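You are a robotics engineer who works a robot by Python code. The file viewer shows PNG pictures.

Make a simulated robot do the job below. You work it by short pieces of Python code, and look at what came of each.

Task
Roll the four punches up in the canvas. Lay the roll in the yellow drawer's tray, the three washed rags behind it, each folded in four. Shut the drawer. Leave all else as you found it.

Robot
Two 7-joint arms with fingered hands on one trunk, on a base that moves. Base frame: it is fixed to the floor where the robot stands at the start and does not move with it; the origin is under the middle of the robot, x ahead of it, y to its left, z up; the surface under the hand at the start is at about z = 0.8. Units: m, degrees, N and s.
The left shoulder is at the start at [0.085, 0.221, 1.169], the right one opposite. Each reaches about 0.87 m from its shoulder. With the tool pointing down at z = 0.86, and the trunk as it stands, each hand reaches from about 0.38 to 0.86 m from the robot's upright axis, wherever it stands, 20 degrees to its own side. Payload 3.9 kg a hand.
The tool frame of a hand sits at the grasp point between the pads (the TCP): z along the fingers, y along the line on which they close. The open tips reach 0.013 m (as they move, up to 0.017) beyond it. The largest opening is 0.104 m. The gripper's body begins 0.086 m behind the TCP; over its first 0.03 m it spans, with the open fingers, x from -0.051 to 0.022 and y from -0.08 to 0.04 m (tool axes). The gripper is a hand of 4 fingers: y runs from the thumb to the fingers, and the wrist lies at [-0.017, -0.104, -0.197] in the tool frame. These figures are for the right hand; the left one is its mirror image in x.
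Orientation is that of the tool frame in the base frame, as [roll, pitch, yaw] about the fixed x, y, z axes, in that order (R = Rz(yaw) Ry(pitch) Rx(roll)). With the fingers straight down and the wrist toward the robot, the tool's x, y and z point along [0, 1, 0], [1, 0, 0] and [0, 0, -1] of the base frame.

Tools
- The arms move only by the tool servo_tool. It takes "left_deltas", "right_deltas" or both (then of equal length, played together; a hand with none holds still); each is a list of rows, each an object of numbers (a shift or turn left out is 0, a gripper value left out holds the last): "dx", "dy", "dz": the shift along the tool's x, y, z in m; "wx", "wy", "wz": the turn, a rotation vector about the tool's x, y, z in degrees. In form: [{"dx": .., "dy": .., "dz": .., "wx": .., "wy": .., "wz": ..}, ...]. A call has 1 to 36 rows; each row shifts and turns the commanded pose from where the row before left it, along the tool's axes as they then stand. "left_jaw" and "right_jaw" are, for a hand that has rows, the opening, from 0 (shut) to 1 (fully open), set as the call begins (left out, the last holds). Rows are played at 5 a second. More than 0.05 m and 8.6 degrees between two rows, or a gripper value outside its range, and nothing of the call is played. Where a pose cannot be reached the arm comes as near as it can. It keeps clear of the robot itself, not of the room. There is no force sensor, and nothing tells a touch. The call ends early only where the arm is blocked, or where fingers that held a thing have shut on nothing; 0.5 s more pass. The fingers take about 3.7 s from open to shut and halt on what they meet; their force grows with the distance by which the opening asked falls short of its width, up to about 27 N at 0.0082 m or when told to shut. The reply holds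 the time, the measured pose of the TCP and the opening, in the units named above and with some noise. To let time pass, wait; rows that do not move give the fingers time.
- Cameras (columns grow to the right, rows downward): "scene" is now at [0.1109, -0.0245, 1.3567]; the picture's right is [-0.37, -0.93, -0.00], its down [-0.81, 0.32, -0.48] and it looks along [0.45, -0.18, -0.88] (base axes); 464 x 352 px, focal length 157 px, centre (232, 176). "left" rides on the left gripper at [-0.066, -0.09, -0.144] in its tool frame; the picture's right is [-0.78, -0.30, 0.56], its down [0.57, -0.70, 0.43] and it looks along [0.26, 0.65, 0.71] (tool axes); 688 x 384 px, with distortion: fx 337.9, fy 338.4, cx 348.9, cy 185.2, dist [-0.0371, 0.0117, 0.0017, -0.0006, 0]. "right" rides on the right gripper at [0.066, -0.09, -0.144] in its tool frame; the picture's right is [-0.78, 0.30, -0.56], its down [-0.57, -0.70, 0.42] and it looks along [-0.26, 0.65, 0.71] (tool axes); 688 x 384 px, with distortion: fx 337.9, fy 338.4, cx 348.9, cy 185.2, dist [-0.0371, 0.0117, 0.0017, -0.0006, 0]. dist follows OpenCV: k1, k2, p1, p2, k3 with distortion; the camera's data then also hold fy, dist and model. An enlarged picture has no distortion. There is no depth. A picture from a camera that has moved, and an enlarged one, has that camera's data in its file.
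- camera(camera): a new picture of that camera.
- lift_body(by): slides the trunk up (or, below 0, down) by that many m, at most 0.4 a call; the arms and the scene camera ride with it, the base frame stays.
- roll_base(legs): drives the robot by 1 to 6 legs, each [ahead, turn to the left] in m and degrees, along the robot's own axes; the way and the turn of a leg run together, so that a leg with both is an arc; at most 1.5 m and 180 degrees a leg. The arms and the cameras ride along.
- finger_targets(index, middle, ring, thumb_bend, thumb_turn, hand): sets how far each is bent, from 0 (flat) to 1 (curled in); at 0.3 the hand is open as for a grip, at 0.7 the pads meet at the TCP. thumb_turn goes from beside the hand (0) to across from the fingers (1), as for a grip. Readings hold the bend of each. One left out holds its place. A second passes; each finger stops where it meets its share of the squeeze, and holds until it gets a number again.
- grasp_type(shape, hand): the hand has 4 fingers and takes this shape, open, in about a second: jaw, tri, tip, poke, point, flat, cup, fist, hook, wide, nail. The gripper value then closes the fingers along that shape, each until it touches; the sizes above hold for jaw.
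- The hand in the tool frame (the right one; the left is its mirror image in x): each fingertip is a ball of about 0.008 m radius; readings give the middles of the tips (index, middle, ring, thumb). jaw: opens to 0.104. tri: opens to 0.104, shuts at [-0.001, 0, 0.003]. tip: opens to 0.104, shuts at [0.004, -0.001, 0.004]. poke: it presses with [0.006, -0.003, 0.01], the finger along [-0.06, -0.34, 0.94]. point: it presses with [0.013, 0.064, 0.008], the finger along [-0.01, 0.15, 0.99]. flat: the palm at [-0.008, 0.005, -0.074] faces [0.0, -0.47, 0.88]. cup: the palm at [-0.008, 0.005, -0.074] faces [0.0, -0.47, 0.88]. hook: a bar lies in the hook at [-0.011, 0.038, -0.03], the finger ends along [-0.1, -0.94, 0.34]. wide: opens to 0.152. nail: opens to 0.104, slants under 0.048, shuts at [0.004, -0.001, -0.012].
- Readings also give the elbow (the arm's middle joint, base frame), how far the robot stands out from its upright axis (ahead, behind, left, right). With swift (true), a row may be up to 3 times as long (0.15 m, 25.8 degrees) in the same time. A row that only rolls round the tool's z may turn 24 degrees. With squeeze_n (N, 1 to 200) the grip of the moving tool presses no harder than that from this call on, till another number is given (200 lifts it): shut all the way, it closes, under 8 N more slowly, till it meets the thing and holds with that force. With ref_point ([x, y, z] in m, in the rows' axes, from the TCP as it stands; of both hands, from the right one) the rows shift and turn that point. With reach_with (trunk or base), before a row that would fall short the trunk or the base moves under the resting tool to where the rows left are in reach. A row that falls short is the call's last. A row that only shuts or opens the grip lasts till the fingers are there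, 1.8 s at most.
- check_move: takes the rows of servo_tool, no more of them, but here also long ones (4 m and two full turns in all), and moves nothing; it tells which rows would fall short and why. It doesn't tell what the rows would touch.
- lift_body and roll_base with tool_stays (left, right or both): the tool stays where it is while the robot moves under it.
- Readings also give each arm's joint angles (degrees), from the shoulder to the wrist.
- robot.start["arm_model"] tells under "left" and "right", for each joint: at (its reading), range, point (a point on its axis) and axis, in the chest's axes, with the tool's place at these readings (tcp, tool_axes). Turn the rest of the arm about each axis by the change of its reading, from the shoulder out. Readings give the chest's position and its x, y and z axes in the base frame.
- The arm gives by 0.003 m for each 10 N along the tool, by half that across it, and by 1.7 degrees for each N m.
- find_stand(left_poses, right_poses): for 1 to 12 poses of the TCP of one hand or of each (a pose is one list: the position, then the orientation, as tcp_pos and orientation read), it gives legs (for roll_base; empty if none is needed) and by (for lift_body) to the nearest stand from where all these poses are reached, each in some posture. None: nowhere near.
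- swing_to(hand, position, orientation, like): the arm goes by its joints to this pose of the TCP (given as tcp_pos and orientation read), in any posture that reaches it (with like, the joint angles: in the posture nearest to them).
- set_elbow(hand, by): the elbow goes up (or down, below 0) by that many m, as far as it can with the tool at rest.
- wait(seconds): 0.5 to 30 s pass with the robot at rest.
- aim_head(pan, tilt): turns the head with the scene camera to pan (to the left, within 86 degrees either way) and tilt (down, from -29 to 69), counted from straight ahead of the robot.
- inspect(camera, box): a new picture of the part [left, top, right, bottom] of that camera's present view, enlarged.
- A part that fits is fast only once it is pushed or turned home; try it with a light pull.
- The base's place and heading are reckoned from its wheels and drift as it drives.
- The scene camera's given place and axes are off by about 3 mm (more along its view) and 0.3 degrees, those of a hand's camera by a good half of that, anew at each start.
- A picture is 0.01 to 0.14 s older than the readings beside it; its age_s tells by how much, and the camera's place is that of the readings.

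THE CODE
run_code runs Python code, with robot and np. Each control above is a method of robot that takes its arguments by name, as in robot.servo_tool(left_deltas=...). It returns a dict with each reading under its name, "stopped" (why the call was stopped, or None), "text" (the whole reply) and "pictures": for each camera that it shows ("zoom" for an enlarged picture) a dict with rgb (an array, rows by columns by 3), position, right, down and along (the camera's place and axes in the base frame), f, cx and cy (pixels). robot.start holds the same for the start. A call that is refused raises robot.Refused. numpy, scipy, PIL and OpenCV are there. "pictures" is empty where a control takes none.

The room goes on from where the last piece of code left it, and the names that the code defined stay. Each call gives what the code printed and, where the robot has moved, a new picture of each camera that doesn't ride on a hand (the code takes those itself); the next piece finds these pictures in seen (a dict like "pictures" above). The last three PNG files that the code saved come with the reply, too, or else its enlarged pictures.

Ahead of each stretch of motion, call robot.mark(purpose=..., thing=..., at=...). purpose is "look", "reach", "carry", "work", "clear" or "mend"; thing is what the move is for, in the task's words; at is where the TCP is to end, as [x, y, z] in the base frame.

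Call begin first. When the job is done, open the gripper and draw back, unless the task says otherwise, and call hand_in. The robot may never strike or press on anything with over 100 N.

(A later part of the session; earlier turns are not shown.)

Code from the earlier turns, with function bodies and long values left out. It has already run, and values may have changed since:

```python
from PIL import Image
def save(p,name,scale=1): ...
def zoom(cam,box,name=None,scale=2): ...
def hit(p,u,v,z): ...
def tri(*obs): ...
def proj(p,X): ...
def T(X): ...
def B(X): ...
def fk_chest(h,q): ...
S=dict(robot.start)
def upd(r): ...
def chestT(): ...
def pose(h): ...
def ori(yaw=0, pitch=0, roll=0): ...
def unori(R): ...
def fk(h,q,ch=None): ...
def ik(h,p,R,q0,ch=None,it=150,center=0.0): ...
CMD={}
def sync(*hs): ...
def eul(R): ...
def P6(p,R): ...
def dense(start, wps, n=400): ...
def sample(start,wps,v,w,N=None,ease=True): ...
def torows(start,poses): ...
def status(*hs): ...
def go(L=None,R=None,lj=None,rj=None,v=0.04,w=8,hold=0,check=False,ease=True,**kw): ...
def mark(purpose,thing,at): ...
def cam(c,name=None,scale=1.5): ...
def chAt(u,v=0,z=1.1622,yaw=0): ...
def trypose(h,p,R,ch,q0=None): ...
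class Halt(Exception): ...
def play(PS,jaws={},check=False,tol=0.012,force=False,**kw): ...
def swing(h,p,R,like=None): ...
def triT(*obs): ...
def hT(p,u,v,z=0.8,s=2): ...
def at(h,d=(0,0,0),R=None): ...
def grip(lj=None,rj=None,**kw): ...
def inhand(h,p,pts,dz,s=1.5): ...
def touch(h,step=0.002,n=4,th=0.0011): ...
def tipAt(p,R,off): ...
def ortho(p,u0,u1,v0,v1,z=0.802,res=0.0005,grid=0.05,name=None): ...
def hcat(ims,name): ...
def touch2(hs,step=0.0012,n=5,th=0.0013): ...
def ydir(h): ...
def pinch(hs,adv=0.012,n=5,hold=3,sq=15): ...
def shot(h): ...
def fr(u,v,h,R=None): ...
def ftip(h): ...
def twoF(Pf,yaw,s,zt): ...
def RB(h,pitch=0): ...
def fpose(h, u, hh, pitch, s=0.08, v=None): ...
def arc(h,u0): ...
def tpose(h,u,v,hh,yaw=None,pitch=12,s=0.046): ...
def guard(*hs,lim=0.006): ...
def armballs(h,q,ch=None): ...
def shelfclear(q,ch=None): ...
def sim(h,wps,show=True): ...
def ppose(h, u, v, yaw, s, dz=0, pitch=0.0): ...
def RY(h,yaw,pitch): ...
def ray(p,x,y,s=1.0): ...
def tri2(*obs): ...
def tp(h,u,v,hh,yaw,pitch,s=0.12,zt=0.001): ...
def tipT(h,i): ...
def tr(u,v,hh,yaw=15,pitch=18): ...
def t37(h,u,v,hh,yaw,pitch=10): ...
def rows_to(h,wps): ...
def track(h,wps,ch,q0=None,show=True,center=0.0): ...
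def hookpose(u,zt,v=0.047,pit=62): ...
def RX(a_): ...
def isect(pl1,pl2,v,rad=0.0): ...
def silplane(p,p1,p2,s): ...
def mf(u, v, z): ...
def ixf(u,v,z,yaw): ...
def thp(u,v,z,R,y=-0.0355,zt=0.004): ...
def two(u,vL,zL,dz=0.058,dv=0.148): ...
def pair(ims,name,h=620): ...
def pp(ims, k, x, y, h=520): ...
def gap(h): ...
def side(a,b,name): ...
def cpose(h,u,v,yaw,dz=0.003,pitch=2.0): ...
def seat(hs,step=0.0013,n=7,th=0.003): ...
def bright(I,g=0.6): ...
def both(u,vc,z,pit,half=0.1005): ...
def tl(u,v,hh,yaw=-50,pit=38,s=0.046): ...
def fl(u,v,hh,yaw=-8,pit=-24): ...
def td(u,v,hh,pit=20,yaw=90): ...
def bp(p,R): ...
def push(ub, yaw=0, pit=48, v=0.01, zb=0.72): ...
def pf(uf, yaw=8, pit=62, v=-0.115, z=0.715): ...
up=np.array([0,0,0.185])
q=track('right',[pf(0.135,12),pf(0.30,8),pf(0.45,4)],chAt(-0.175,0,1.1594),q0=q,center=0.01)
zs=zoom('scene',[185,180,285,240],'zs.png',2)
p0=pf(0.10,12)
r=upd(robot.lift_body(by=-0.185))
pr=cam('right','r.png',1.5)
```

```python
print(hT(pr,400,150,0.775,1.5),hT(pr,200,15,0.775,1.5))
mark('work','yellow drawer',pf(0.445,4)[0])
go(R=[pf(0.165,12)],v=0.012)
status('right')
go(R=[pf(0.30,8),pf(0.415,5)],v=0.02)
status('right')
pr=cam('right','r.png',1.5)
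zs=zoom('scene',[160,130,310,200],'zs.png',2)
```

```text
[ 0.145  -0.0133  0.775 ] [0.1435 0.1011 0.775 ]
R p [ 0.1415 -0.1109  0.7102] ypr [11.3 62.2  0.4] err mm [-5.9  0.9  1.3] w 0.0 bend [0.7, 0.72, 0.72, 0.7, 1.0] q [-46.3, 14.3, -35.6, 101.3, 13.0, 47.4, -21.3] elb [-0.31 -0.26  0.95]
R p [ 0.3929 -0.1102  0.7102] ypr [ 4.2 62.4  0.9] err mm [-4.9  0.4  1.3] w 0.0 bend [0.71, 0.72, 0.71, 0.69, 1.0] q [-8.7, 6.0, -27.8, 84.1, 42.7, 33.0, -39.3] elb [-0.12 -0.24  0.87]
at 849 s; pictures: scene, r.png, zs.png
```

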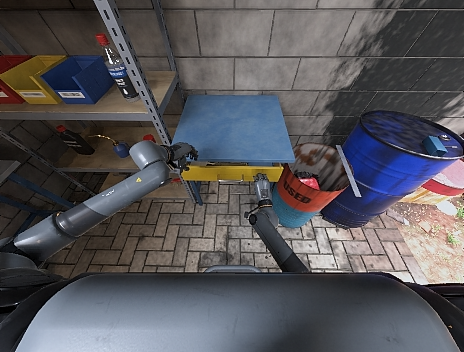

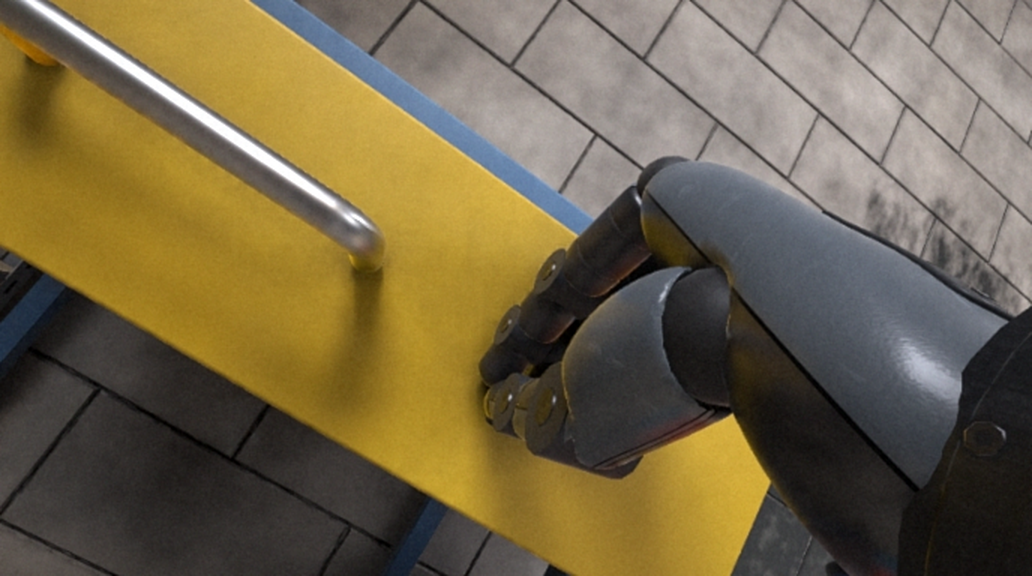

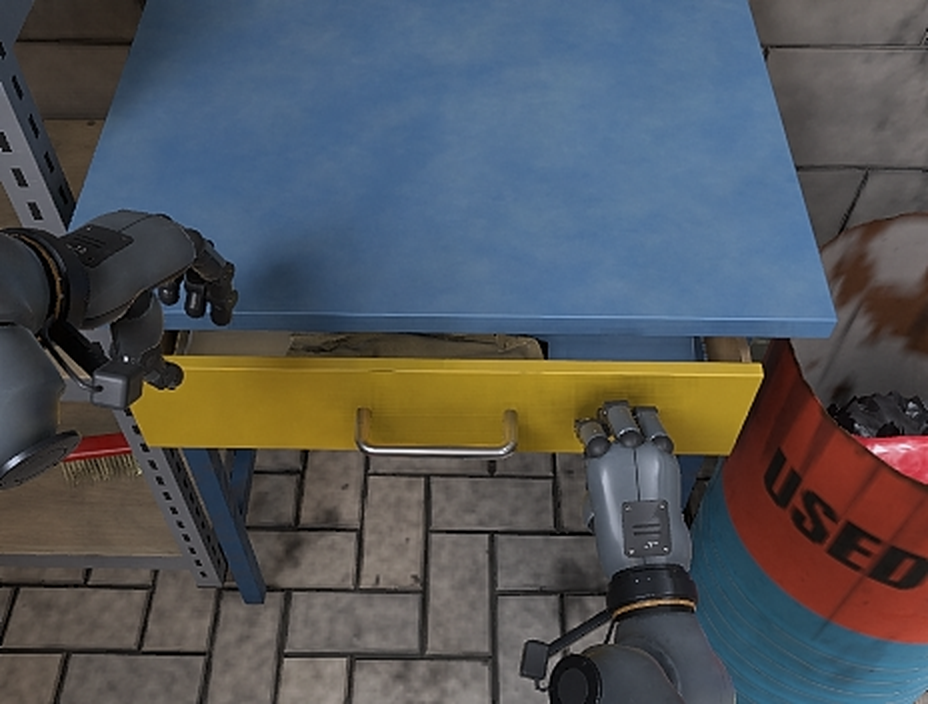

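```python
go(R=[pf(0.448,4)],v=0.008)
uf=0.448
for i in range(8):
    e=pose('right')[0][0]-CMD['right'][0][0]
    print('%.3f tcp %.4f err %.1f'%(uf,pose('right')[0][0],e*1e3),S['right_bend'])
    if e<-0.0095: break
    uf+=0.004
    play({'right':[pf(uf,4)]},tol=0.02)
pr=cam('right','r.png',1.5)
zs=zoom('scene',[160,130,310,200],'zs.png',2)
```

```text
0.448 tcp 0.4257 err -5.2 [0.71, 0.72, 0.71, 0.69, 1.0]
0.452 tcp 0.4291 err -5.8 [0.71, 0.72, 0.71, 0.69, 1.0]
0.456 tcp 0.4304 err -8.5 [0.72, 0.72, 0.71, 0.69, 1.0]
0.460 tcp 0.4314 err -11.5 [0.72, 0.73, 0.72, 0.68, 1.0]
at 852 s; pictures: scene, r.png, zs.png
```

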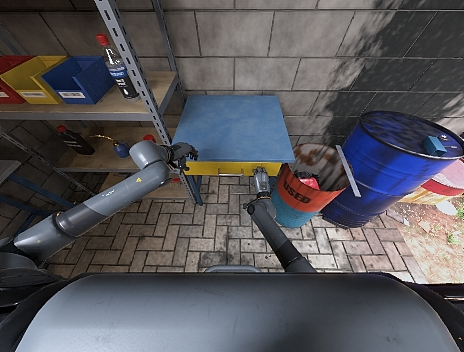

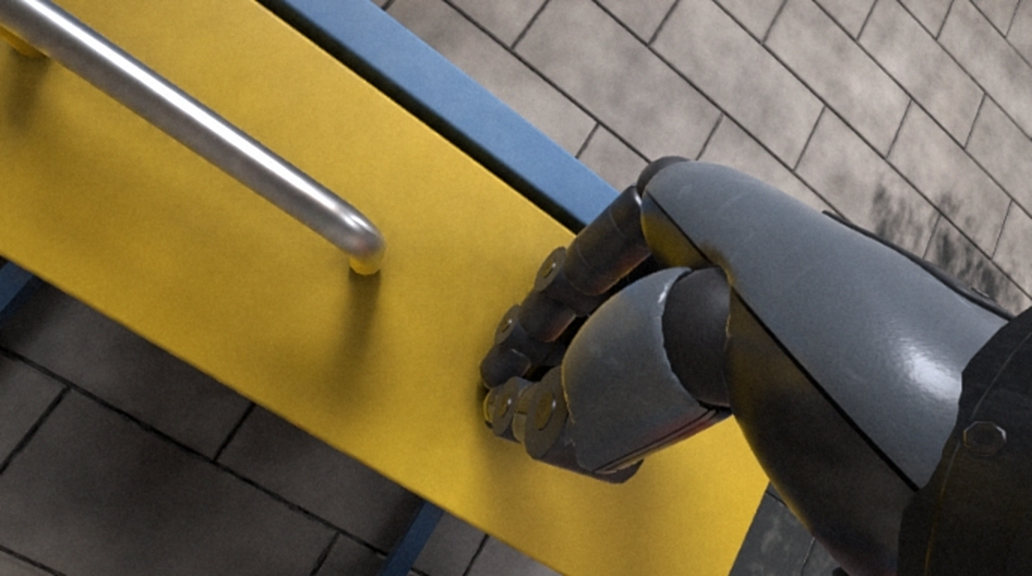

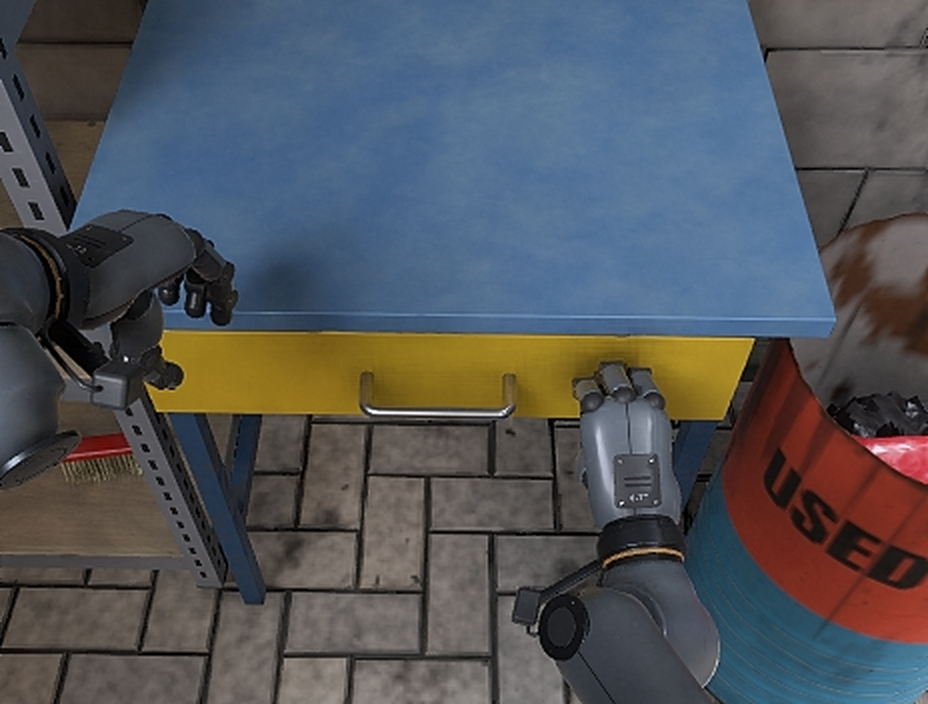

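```python
mark('clear','yellow drawer',(0.27,-0.17,0.78))
go(R=[pf(0.40,4)],v=0.02)
go(R=[(np.array([0.27,-0.18,0.78]),ori(8,40,0))],L=[(np.array([0.29,0.23,0.88]),ori(-15,12,0))],lj=1.0,rj=1.0,v=0.03,hold=4)
status()
zs=zoom('scene',[160,130,310,200],'zs.png',2)
p0_=robot.start['pictures']['scene']
a=bright(ortho(p0_,0.34,0.52,-0.3,0.33,z=0.72,res=0.0008)); b=bright(ortho(zs,0.34,0.52,-0.3,0.33,z=0.72,res=0.0008))
I=Image.new('RGB',(a.width,a.height*2)); I.paste(a,(0,0)); I.paste(b,(0,a.height)); I.save('cmp.png')
save(p0_,'start.png',2)
```

```text
L p [0.2897 0.2294 0.8786] ypr [-15.   11.8   0.1] err mm [-0.3 -0.6 -1.4] w 0.0945 bend [0.32, 0.3, 0.3, 0.35, 0.98] q [-10.6, 68.6, -19.6, 140.4, 20.6, -50.0, 46.4] elb [-0.13  0.49  1.04]
R p [ 0.2702 -0.1796  0.7795] ypr [ 7.5 40.2  0.7] err mm [ 0.2  0.4 -0.5] w 0.0988 bend [0.31, 0.3, 0.3, 0.32, 0.98] q [-25.5, 49.1, -22.4, 132.8, 137.0, 30.4, -102.0] elb [-0.19 -0.43  0.98]
at 856 s; pictures: scene, zs.png, cmp.png, start.png
```

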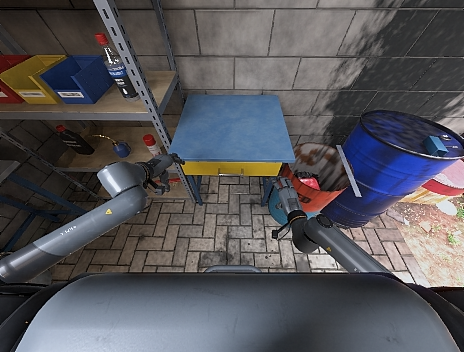

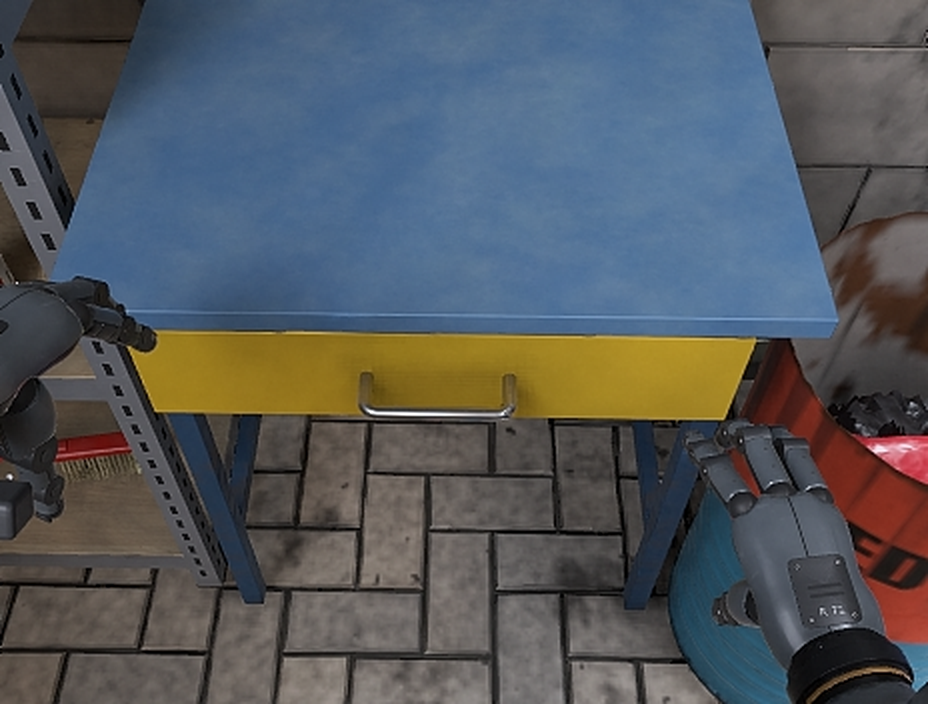

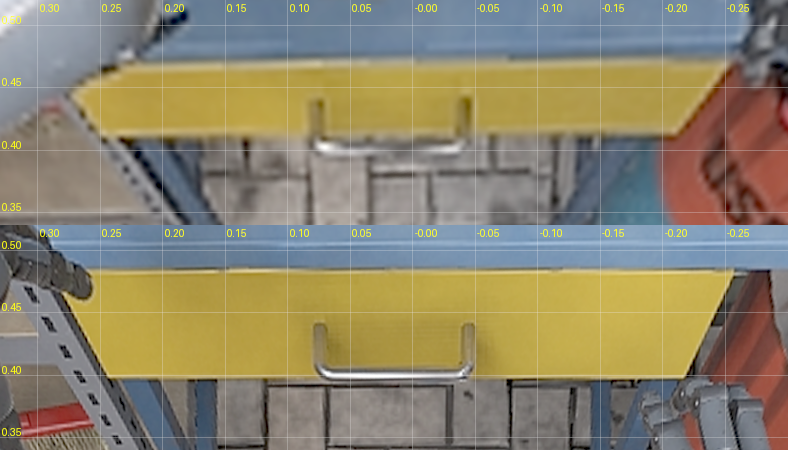

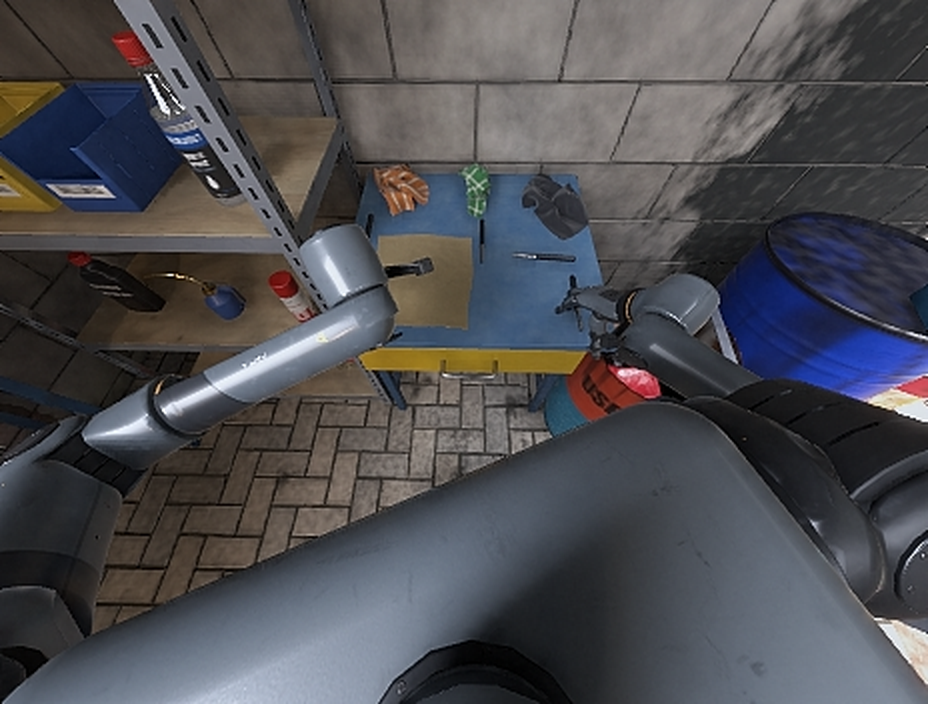

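Request:
hand_in()

```text
Handed in.
```

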